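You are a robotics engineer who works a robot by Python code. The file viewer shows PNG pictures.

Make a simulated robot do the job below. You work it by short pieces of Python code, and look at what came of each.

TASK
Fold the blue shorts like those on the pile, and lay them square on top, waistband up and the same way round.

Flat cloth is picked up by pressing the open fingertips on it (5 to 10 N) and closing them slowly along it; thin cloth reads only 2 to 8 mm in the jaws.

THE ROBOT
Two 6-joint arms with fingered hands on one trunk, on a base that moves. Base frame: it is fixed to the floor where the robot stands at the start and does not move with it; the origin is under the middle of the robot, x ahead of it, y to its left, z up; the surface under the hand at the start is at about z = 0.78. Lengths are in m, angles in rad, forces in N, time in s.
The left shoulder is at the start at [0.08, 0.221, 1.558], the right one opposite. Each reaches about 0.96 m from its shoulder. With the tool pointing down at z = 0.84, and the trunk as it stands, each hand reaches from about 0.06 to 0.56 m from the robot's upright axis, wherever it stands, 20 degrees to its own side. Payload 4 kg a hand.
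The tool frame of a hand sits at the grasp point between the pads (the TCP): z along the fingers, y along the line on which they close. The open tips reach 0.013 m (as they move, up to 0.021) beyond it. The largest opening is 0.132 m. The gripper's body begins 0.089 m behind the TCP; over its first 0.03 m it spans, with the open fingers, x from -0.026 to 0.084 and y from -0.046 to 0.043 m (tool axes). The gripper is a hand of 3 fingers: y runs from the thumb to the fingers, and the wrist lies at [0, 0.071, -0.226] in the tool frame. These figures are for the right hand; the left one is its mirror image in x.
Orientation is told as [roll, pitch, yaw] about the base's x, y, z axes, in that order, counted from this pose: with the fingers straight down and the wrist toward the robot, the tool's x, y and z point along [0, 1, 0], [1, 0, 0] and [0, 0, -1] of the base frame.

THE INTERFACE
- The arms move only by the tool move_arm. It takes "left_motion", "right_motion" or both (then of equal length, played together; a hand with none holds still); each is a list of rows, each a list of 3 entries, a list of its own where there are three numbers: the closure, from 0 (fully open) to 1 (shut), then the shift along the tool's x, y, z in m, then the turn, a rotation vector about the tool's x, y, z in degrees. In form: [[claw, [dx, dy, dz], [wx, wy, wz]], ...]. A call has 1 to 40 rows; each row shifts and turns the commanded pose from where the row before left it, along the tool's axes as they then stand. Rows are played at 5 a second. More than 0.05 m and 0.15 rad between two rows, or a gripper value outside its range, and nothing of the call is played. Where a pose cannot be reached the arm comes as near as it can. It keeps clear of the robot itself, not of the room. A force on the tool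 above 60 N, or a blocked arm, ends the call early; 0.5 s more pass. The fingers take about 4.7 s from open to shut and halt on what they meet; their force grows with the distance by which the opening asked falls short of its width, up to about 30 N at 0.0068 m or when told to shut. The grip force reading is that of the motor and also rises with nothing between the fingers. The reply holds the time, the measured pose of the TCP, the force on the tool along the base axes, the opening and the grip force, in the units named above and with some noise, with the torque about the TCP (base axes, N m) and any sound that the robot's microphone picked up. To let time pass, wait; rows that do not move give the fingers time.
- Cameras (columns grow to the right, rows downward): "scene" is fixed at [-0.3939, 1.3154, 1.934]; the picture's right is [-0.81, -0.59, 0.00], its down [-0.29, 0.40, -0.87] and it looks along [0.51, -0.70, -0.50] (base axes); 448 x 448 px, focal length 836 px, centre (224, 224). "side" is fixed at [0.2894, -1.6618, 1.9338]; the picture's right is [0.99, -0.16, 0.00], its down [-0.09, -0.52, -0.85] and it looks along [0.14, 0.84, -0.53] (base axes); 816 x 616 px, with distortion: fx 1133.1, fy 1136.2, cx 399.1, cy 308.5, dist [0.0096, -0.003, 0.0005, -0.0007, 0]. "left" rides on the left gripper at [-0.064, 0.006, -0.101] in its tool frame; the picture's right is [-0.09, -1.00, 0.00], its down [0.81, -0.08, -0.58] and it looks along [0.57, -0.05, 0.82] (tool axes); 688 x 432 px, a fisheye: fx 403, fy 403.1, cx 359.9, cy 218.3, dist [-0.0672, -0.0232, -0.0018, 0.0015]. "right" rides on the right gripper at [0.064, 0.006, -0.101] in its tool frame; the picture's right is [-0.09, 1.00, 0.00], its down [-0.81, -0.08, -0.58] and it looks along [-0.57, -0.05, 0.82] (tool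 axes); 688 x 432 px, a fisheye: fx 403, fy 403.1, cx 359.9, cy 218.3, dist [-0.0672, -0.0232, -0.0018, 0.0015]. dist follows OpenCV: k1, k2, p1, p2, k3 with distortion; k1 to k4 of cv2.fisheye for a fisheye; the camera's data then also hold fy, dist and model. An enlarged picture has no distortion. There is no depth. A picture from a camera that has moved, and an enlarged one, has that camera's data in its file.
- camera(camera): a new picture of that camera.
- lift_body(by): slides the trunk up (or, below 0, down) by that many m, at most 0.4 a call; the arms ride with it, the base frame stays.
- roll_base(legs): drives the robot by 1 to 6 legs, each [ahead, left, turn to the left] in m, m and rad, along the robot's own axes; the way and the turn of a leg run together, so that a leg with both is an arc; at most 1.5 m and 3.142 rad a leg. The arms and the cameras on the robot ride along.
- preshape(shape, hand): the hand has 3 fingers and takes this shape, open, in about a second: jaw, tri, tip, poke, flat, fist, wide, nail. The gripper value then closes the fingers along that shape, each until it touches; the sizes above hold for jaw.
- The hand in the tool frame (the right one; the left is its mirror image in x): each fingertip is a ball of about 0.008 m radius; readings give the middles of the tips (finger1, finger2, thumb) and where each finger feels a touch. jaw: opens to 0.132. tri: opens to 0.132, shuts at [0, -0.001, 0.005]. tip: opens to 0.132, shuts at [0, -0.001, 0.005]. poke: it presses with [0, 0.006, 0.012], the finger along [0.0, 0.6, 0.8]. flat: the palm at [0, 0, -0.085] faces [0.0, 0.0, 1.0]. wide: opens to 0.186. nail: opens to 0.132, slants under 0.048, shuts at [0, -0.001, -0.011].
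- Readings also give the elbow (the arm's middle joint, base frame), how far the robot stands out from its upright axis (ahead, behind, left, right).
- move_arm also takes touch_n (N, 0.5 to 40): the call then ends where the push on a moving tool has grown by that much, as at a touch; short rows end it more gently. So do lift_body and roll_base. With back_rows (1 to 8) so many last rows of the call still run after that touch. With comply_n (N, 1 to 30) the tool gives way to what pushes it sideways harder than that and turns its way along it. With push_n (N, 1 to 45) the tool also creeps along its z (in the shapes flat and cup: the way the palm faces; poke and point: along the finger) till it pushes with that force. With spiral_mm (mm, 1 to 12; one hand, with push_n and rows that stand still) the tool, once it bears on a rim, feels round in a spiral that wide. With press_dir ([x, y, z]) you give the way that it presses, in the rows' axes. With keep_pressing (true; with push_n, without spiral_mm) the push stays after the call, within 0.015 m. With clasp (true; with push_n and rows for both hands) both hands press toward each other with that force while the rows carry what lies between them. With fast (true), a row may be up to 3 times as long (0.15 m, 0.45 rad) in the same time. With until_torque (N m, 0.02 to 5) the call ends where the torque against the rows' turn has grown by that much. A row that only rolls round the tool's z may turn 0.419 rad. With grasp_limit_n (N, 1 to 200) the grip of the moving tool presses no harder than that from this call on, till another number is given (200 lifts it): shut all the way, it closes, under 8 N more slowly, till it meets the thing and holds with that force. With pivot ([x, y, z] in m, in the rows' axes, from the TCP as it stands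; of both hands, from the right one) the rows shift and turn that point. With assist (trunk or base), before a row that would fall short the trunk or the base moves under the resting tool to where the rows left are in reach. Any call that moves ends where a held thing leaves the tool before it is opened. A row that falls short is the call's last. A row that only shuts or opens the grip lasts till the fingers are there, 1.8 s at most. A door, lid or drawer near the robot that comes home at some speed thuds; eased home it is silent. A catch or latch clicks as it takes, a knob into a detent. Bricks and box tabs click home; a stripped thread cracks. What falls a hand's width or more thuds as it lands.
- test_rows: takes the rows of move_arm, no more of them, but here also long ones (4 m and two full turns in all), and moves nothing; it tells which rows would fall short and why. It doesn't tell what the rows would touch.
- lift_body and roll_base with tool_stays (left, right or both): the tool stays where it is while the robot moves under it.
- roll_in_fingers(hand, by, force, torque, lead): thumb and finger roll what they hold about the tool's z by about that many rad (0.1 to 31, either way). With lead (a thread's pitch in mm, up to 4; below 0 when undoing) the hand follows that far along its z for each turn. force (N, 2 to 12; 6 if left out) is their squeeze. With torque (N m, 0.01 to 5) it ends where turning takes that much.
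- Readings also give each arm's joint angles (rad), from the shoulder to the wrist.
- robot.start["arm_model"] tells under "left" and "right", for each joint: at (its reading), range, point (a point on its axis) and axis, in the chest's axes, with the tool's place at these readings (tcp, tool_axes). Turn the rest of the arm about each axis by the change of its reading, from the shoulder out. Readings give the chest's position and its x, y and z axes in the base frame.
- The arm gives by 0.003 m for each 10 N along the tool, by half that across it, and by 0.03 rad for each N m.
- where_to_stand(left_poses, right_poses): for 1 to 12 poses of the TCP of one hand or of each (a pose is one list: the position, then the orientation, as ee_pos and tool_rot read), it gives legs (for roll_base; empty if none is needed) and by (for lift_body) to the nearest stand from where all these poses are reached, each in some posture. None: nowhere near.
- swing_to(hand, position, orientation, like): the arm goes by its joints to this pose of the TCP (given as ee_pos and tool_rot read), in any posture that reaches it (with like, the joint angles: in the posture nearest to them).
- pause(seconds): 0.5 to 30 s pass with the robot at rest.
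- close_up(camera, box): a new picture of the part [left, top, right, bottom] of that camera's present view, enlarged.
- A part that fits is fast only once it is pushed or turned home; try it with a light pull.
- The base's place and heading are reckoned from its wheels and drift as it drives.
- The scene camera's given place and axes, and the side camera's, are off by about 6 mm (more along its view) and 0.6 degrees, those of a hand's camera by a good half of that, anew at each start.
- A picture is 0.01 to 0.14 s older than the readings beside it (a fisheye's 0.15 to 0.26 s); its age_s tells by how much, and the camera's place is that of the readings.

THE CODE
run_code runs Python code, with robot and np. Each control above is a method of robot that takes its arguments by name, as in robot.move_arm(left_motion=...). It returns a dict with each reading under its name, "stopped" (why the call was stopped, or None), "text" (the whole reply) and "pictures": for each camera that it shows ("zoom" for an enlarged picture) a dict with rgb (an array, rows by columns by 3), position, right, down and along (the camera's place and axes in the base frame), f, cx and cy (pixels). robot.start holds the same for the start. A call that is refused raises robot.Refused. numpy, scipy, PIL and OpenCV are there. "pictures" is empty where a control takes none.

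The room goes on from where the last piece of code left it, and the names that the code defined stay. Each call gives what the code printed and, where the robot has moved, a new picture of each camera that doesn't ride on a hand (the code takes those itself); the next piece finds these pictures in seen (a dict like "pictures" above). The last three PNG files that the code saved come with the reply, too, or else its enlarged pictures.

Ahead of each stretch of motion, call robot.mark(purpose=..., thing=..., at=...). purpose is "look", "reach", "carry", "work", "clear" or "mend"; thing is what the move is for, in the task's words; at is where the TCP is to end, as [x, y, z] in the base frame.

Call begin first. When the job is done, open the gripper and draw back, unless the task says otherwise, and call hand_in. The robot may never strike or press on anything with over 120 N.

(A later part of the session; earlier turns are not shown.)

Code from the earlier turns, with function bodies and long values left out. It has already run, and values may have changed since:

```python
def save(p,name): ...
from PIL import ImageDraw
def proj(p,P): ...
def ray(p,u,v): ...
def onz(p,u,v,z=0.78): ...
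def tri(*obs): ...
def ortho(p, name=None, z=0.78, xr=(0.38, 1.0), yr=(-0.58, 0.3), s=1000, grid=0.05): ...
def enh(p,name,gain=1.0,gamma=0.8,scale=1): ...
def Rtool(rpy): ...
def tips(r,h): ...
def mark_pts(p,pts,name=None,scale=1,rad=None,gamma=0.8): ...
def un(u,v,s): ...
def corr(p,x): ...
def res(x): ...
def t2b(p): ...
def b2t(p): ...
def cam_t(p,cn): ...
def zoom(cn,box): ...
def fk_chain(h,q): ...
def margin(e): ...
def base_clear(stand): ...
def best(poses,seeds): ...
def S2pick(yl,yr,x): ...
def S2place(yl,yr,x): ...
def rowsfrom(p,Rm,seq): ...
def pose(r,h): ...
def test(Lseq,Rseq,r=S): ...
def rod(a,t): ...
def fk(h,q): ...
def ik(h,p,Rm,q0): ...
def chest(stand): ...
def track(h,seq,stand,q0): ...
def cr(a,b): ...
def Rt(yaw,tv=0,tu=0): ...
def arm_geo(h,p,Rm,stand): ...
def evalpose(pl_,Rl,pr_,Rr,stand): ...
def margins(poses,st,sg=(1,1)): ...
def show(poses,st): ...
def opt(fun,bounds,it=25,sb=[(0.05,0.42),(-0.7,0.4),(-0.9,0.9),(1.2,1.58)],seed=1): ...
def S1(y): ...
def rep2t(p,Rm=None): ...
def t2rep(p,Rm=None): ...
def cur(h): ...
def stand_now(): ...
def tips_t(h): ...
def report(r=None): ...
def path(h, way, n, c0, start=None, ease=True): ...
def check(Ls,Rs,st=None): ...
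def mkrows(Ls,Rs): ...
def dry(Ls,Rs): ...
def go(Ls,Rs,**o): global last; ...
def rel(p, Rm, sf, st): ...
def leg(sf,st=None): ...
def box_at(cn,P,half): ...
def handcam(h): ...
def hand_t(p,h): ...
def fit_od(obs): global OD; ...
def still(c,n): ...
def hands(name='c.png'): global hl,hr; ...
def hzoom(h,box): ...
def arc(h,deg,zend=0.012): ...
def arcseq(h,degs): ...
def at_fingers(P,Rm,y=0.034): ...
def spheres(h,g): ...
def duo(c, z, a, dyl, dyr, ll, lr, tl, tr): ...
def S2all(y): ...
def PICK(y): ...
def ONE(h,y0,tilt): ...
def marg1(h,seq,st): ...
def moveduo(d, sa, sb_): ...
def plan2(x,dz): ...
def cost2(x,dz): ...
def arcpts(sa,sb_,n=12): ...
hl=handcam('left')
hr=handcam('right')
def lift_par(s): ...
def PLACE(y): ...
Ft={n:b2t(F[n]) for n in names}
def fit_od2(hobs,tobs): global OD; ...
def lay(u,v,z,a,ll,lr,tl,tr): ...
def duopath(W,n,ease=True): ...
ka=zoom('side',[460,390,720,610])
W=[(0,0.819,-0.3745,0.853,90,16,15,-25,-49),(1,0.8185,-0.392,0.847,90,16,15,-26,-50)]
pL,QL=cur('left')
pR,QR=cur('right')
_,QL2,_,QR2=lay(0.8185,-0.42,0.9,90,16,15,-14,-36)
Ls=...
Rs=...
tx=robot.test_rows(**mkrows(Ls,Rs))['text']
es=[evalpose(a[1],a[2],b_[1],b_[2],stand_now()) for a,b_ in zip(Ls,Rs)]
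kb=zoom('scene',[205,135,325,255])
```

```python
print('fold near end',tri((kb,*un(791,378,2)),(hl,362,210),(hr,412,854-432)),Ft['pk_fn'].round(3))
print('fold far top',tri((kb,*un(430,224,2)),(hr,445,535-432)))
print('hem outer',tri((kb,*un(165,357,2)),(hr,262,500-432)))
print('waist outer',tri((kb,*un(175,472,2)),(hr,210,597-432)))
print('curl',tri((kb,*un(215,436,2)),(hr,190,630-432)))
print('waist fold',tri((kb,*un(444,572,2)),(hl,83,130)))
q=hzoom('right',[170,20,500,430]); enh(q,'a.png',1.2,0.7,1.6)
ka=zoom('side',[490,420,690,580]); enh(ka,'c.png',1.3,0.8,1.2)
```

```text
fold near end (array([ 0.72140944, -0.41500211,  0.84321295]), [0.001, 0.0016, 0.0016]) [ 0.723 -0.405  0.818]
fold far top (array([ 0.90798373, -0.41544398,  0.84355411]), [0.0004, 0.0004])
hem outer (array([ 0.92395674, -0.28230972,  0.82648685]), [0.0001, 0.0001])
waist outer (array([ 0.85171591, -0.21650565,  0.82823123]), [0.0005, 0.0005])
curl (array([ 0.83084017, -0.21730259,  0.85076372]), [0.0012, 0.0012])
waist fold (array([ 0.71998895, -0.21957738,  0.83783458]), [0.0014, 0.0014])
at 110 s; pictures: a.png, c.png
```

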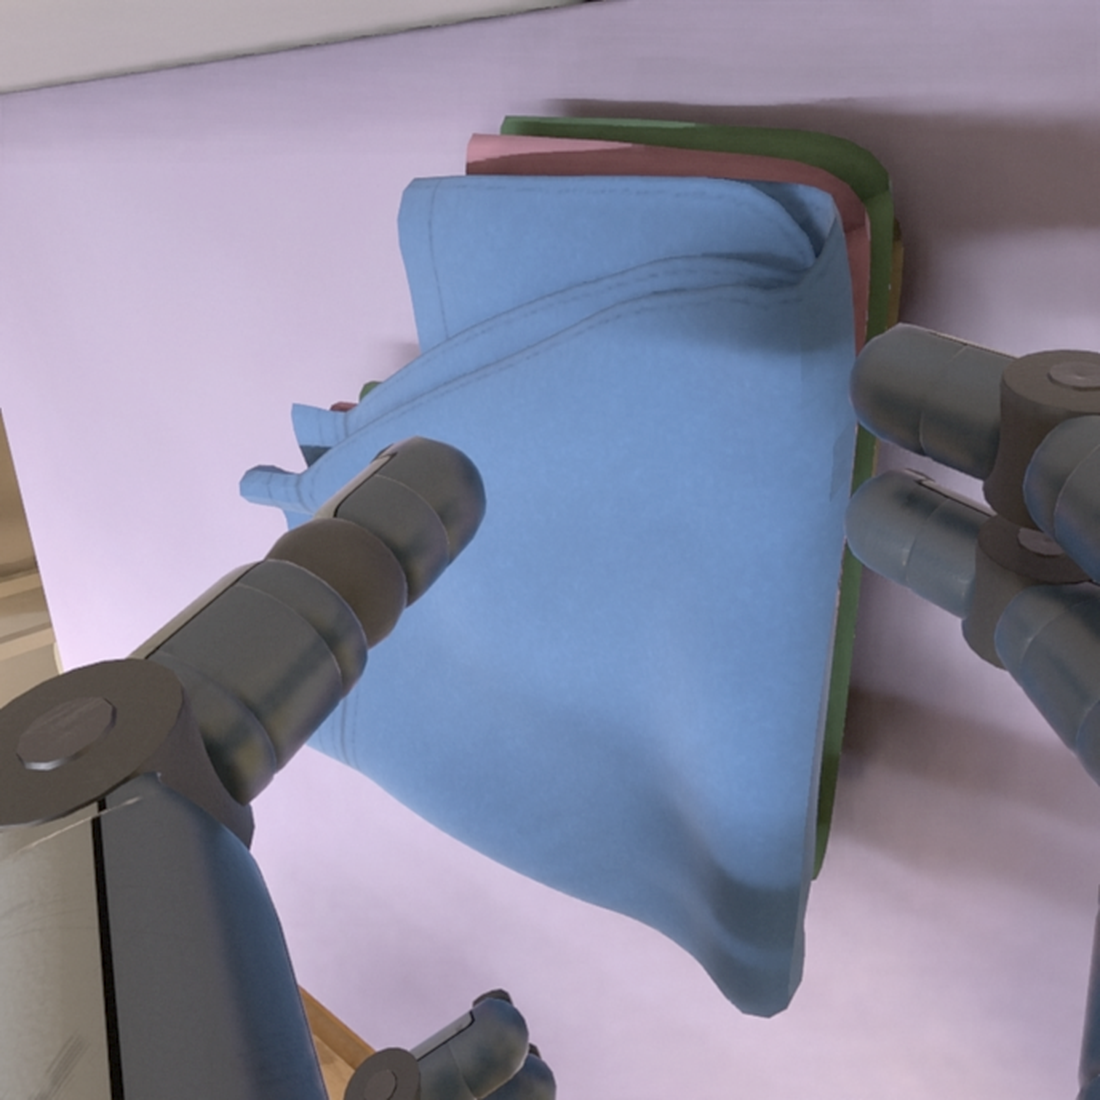

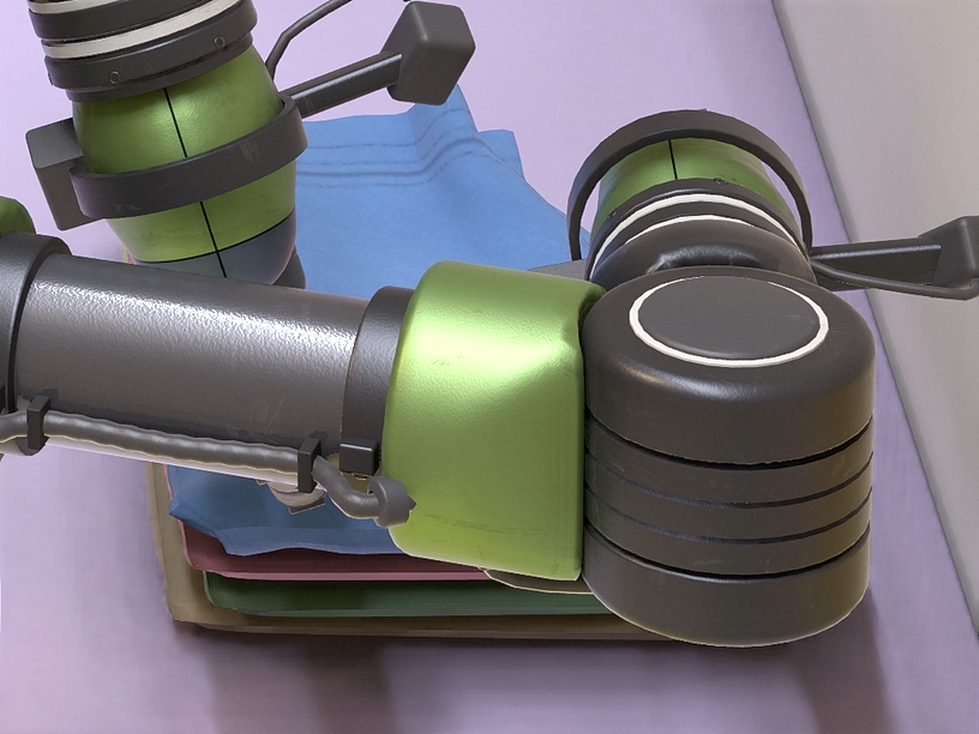

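```python
eL=np.array([0.56,-0.20,0.97]); eR=np.array([0.60,-0.47,0.97])
Ls=path('left',[(0.35,0.42,(0.685,-0.35,0.945),Rt(97,-6,-18)),(1,0.0,eL,Rt(92,2,-20))],17,0.6)
Rs=path('right',[(0.35,0.42,(0.815,-0.435,0.945),Rt(-86,-24,-20)),(1,0.0,eR,Rt(-100,-12,-25))],17,0.6)
check(Ls,Rs)
es=[evalpose(a[1],a[2],b_[1],b_[2],stand_now()) for a,b_ in zip(Ls,Rs)]
print([round(float(e['cl']),3) for e in es],[round(float(e['j6r']),2) for e in es],[round(float(e['j2r']),2) for e in es])
tx=robot.test_rows(**mkrows(Ls,Rs))['text']; print(tx[:300]); assert tx.startswith('every row') and min(e['cl'] for e in es)>0.015
robot.mark(purpose='clear',thing='hands away from the pile',at=[float(x) for x in t2rep(eL)])
go(Ls,Rs)
ka=zoom('side',[490,420,690,580]); enh(ka,'a.png',1.3,0.8,1.2)
kb=zoom('scene',[205,135,325,255]); enh(kb,'b.png',1,0.8,2)
I=ortho(ka,z=0.832,xr=(0.68,0.97),yr=(-0.47,-0.17),s=2400,grid=0.02); d=ImageDraw.Draw(I)
poly=[Ft[n][:2] for n in('pk_wn','pk_wf','pk_h1','pk_h2')]+[(0.912,-0.409),Ft['pk_fn'][:2],Ft['pk_wn'][:2]]
d.line([((-0.17-p[1])*2400,(0.97-p[0])*2400) for p in poly],fill=(255,0,0),width=2); I.save('c.png')
```

```text
check: Dl 0.628@0 Dr 0.621@0 j6l 1.559@14 j6r 2.171@16 cl 0.021@0 wall 0.038@0 tab 0.142@13 j7 [2.42 1.57]
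[0.021, 0.027, 0.036, 0.046, 0.055, 0.067, 0.081, 0.088, 0.092, 0.097, 0.105, 0.115, 0.126, 0.138, 0.149, 0.159, 0.168] [1.87, 1.89, 1.91, 1.93, 1.96, 1.99, 2.01, 2.01, 2.02, 2.03, 2.04, 2.06, 2.08, 2.1, 2.13, 2.15, 2.17] [0.44, 0.42, 0.39, 0.37, 0.33, 0.3, 0.26, 0.21, 0.15, 0.1, 0.04, -0.01, -0.07, -0.12, -0.16, -0.2, -0.23]
right hand would fall short: row 11, 13, 14, 15, 16 (row 11: joint 5 at its end (1 is at the shoulder); short by 0.026 m and 0.035 rad; the last pose is in reach with the trunk moved by 0.15 m; with assist the robot looks for a place from which the rows are in reach)
left fingertips at the last pose
Traceback (most recent call last):
  File "code54", line 8, in <module>
    tx=robot.test_rows(**mkrows(Ls,Rs))['text']; print(tx[:300]); assert tx.startswith('every row') and min(e['cl'] for e in es)>0.015
                                                                         ^^^^^^^^^^^^^^^^^^^^^^^^^^^^^^^^^^^^^^^^^^^^^^^^^^^^^^^^^^^^^
AssertionError
at 110 s; pictures: scene, side
```

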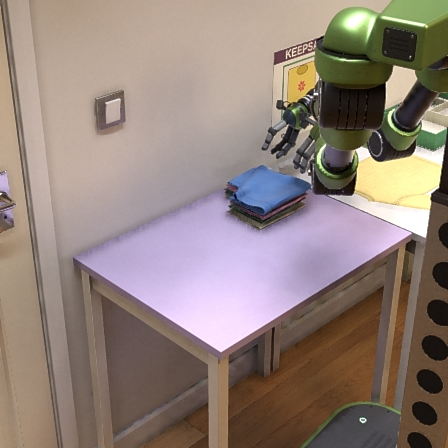

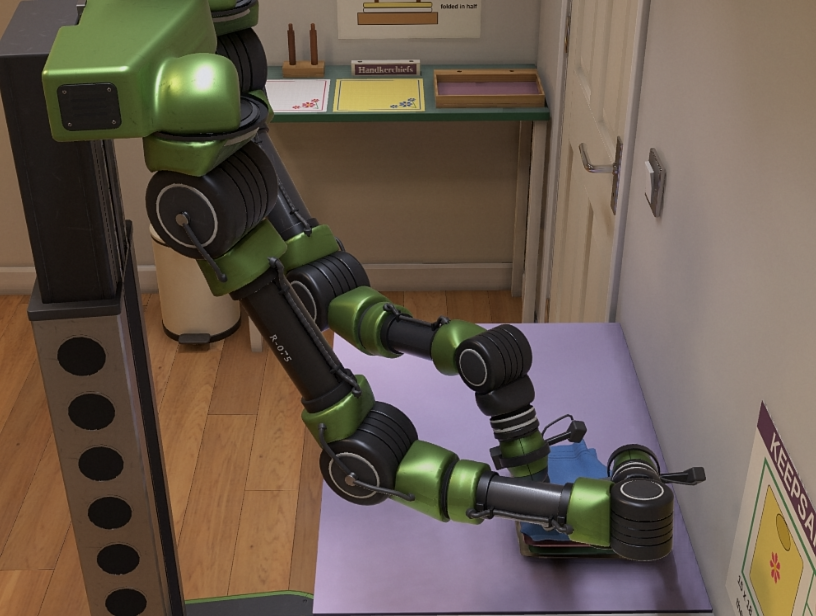

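```python
eL=np.array([0.56,-0.19,0.96]); eR=np.array([0.62,-0.44,0.945])
Ls=path('left',[(0.35,0.42,(0.68,-0.345,0.94),Rt(97,-6,-19)),(1,0.0,eL,Rt(92,2,-20))],17,0.6)
Rs=path('right',[(0.35,0.42,(0.815,-0.425,0.93),Rt(-92,-22,-22)),(1,0.0,eR,Rt(-112,-6,-36))],17,0.6)
check(Ls,Rs)
es=[evalpose(a[1],a[2],b_[1],b_[2],stand_now()) for a,b_ in zip(Ls,Rs)]
print([round(float(e['cl']),3) for e in es],[round(float(e['j6r']),2) for e in es])
tx=robot.test_rows(**mkrows(Ls,Rs))['text']; print(tx[:300]); assert tx.startswith('every row') and min(e['cl'] for e in es)>0.015
robot.mark(purpose='clear',thing='hands away from the pile',at=[float(x) for x in t2rep(eL)])
go(Ls,Rs)
ka=zoom('side',[490,420,690,580]); enh(ka,'a.png',1.3,0.8,1.2)
kb=zoom('scene',[205,135,325,255]); enh(kb,'b.png',1,0.8,2)
I=ortho(ka,z=0.832,xr=(0.68,0.97),yr=(-0.47,-0.17),s=2400,grid=0.02); d=ImageDraw.Draw(I)
poly=[Ft[n][:2] for n in('pk_wn','pk_wf','pk_h1','pk_h2')]+[(0.912,-0.409),Ft['pk_fn'][:2],Ft['pk_wn'][:2]]
d.line([((-0.17-p[1])*2400,(0.97-p[0])*2400) for p in poly],fill=(255,0,0),width=2); I.save('c.png')
```

```text
check: Dl 0.627@0 Dr 0.620@0 j6l 1.530@14 j6r 1.889@5 cl 0.021@0 wall 0.039@0 tab 0.142@10 j7 [2.42 1.5 ]
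[0.021, 0.027, 0.035, 0.045, 0.056, 0.068, 0.08, 0.087, 0.095, 0.099, 0.105, 0.112, 0.12, 0.128, 0.137, 0.145, 0.152] [1.86, 1.86, 1.87, 1.87, 1.88, 1.89, 1.88, 1.86, 1.84, 1.81, 1.79, 1.78, 1.76, 1.75, 1.75, 1.74, 1.75]
right hand would fall short: row 16, 17 (row 16: the arm would meet the robot's body; short by 0.012 m and 0.017 rad; the last pose is in reach with the trunk moved by -0.5 m; with assist the robot looks for a place from which the rows are in reach)
left fingertips at the last pose, as now bent (bas
Traceback (most recent call last):
  File "code55", line 8, in <module>
    tx=robot.test_rows(**mkrows(Ls,Rs))['text']; print(tx[:300]); assert tx.startswith('every row') and min(e['cl'] for e in es)>0.015
                                                                         ^^^^^^^^^^^^^^^^^^^^^^^^^^^^^^^^^^^^^^^^^^^^^^^^^^^^^^^^^^^^^
AssertionError
at 110 s; pictures: scene, side
```

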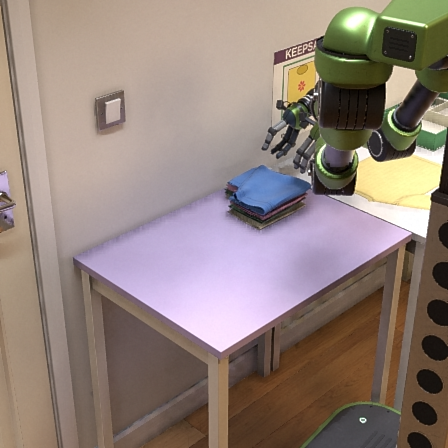

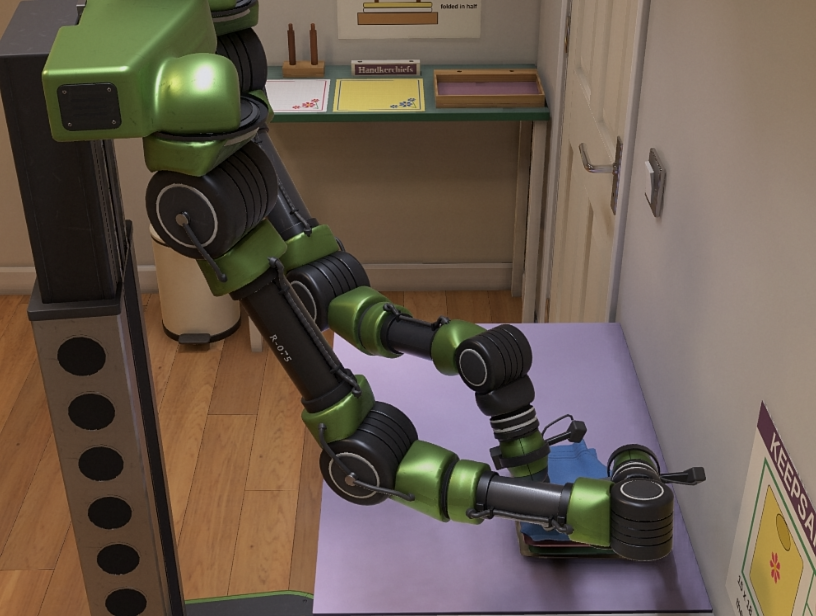

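```python
eL=np.array([0.57,-0.19,0.96]); eR=np.array([0.655,-0.43,0.95])
Ls=path('left',[(0.35,0.42,(0.685,-0.345,0.94),Rt(97,-6,-19)),(1,0.0,eL,Rt(92,2,-20))],17,0.6)
Rs=path('right',[(0.35,0.42,(0.82,-0.425,0.932),Rt(-92,-22,-21)),(1,0.0,eR,Rt(-110,-6,-29))],17,0.6)
check(Ls,Rs)
es=[evalpose(a[1],a[2],b_[1],b_[2],stand_now()) for a,b_ in zip(Ls,Rs)]
tx=robot.test_rows(**mkrows(Ls,Rs))['text']; print(tx[:300]); assert tx.startswith('every row') and min(e['cl'] for e in es)>0.015
robot.mark(purpose='clear',thing='hands away from the pile',at=[float(x) for x in t2rep(eL)])
go(Ls,Rs)
ka=zoom('side',[490,420,690,580]); enh(ka,'a.png',1.3,0.8,1.2)
kb=zoom('scene',[205,135,325,255]); enh(kb,'b.png',1,0.8,2)
I=ortho(ka,z=0.832,xr=(0.68,0.97),yr=(-0.47,-0.17),s=2400,grid=0.02); d=ImageDraw.Draw(I)
poly=[Ft[n][:2] for n in('pk_wn','pk_wf','pk_h1','pk_h2')]+[(0.912,-0.409),Ft['pk_fn'][:2],Ft['pk_wn'][:2]]
d.line([((-0.17-p[1])*2400,(0.97-p[0])*2400) for p in poly],fill=(255,0,0),width=2); I.save('c.png')
```

```text
check: Dl 0.628@0 Dr 0.620@0 j6l 1.537@16 j6r 1.892@5 cl 0.021@0 wall 0.039@0 tab 0.142@14 j7 [2.42 1.59]
every row is in reach
left fingertips at the last pose, as now bent (base frame): [[0.561, -0.245, 0.958], [0.538, -0.242, 0.949], [0.539, -0.312, 0.958]]
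right fingertips at the last pose, as now bent (base frame): [[0.586, -0.561, 0.943], [0.568, -0.551, 0.932], [0.605, -0.495, 0.956]]
t 114.3 stopped None stand [ 0.222 -0.189  0.131  1.359]
left [ 0.5685 -0.1897  0.9596] rpy [-20.3   2.8  91.4] w 0.1316 gf 0.0 F [1.1, 0.7, 0.4] 
   tips [[-0.012, 0.0738, 0.0049], [0.0122, 0.074, 0.0048], [0.0001, -0.0749, 0.0035]] q [-0.738, -0.178, 0.0, 2.428, 0.401, -1.525, 2.213]
right [ 0.6552 -0.4283  0.9508] rpy [  26.2   14.5 -105.2] w 0.1319 gf 0.1 F [1.5, 2.0, 1.4] 
   tips [[0.0124, 0.0749, 0.0054], [-0.0114, 0.0736, 0.0059], [0.0001, -0.075, 0.0039]] q [0.672, -0.337, 0.0, 2.429, 1.047, -1.726, 1.567]
at 114 s; pictures: scene, side, a.png, b.png, c.png
```

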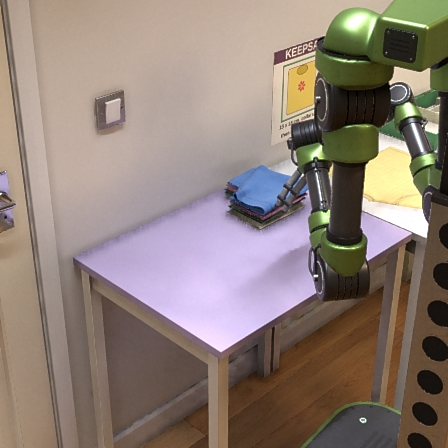

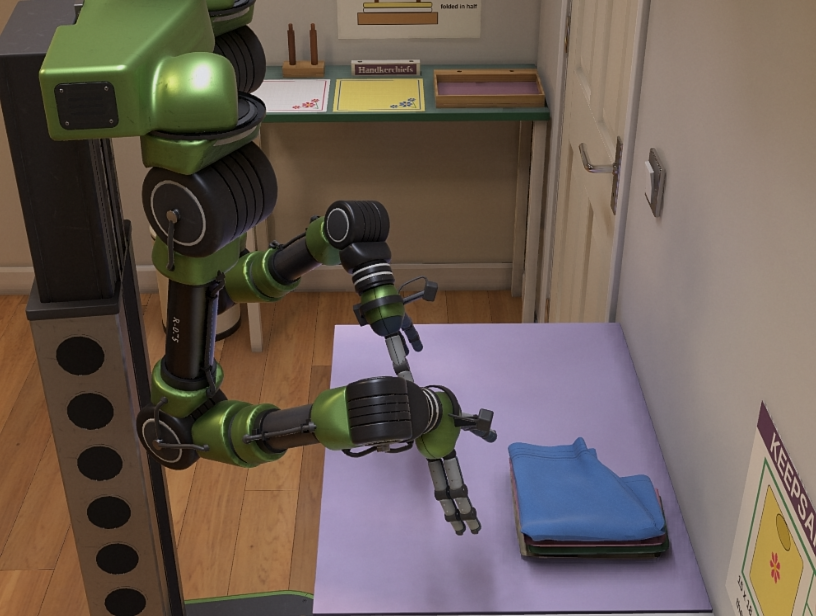

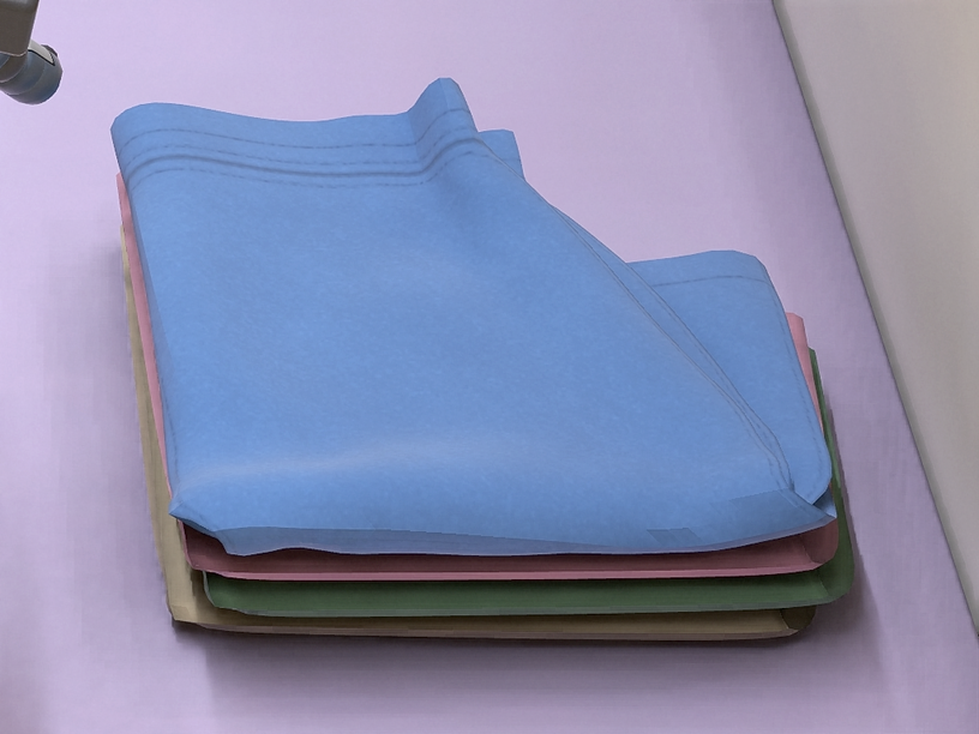

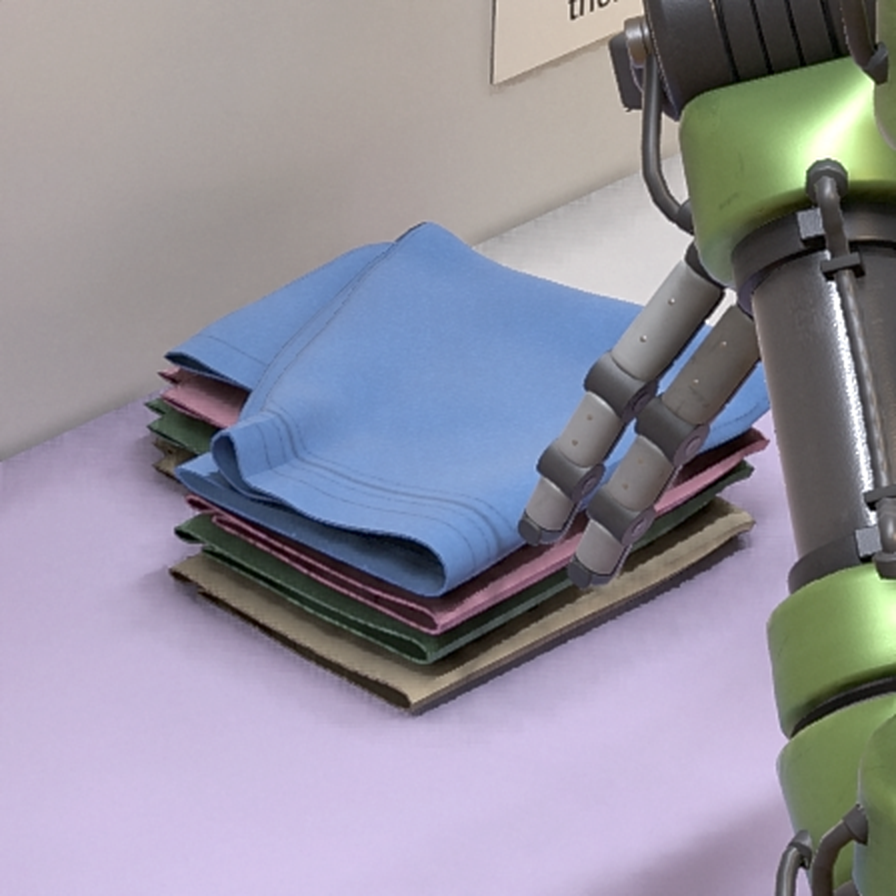

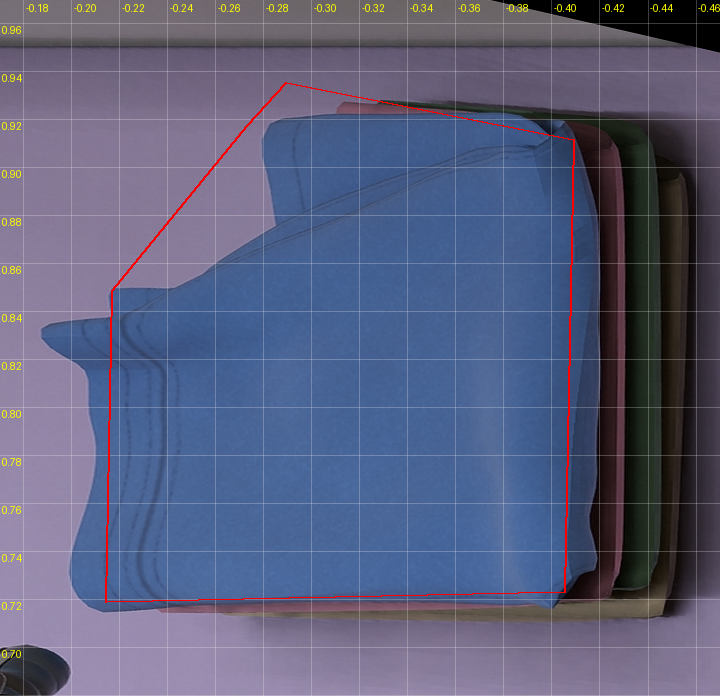

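Request:
hand_in()

```text
Handed in.
```

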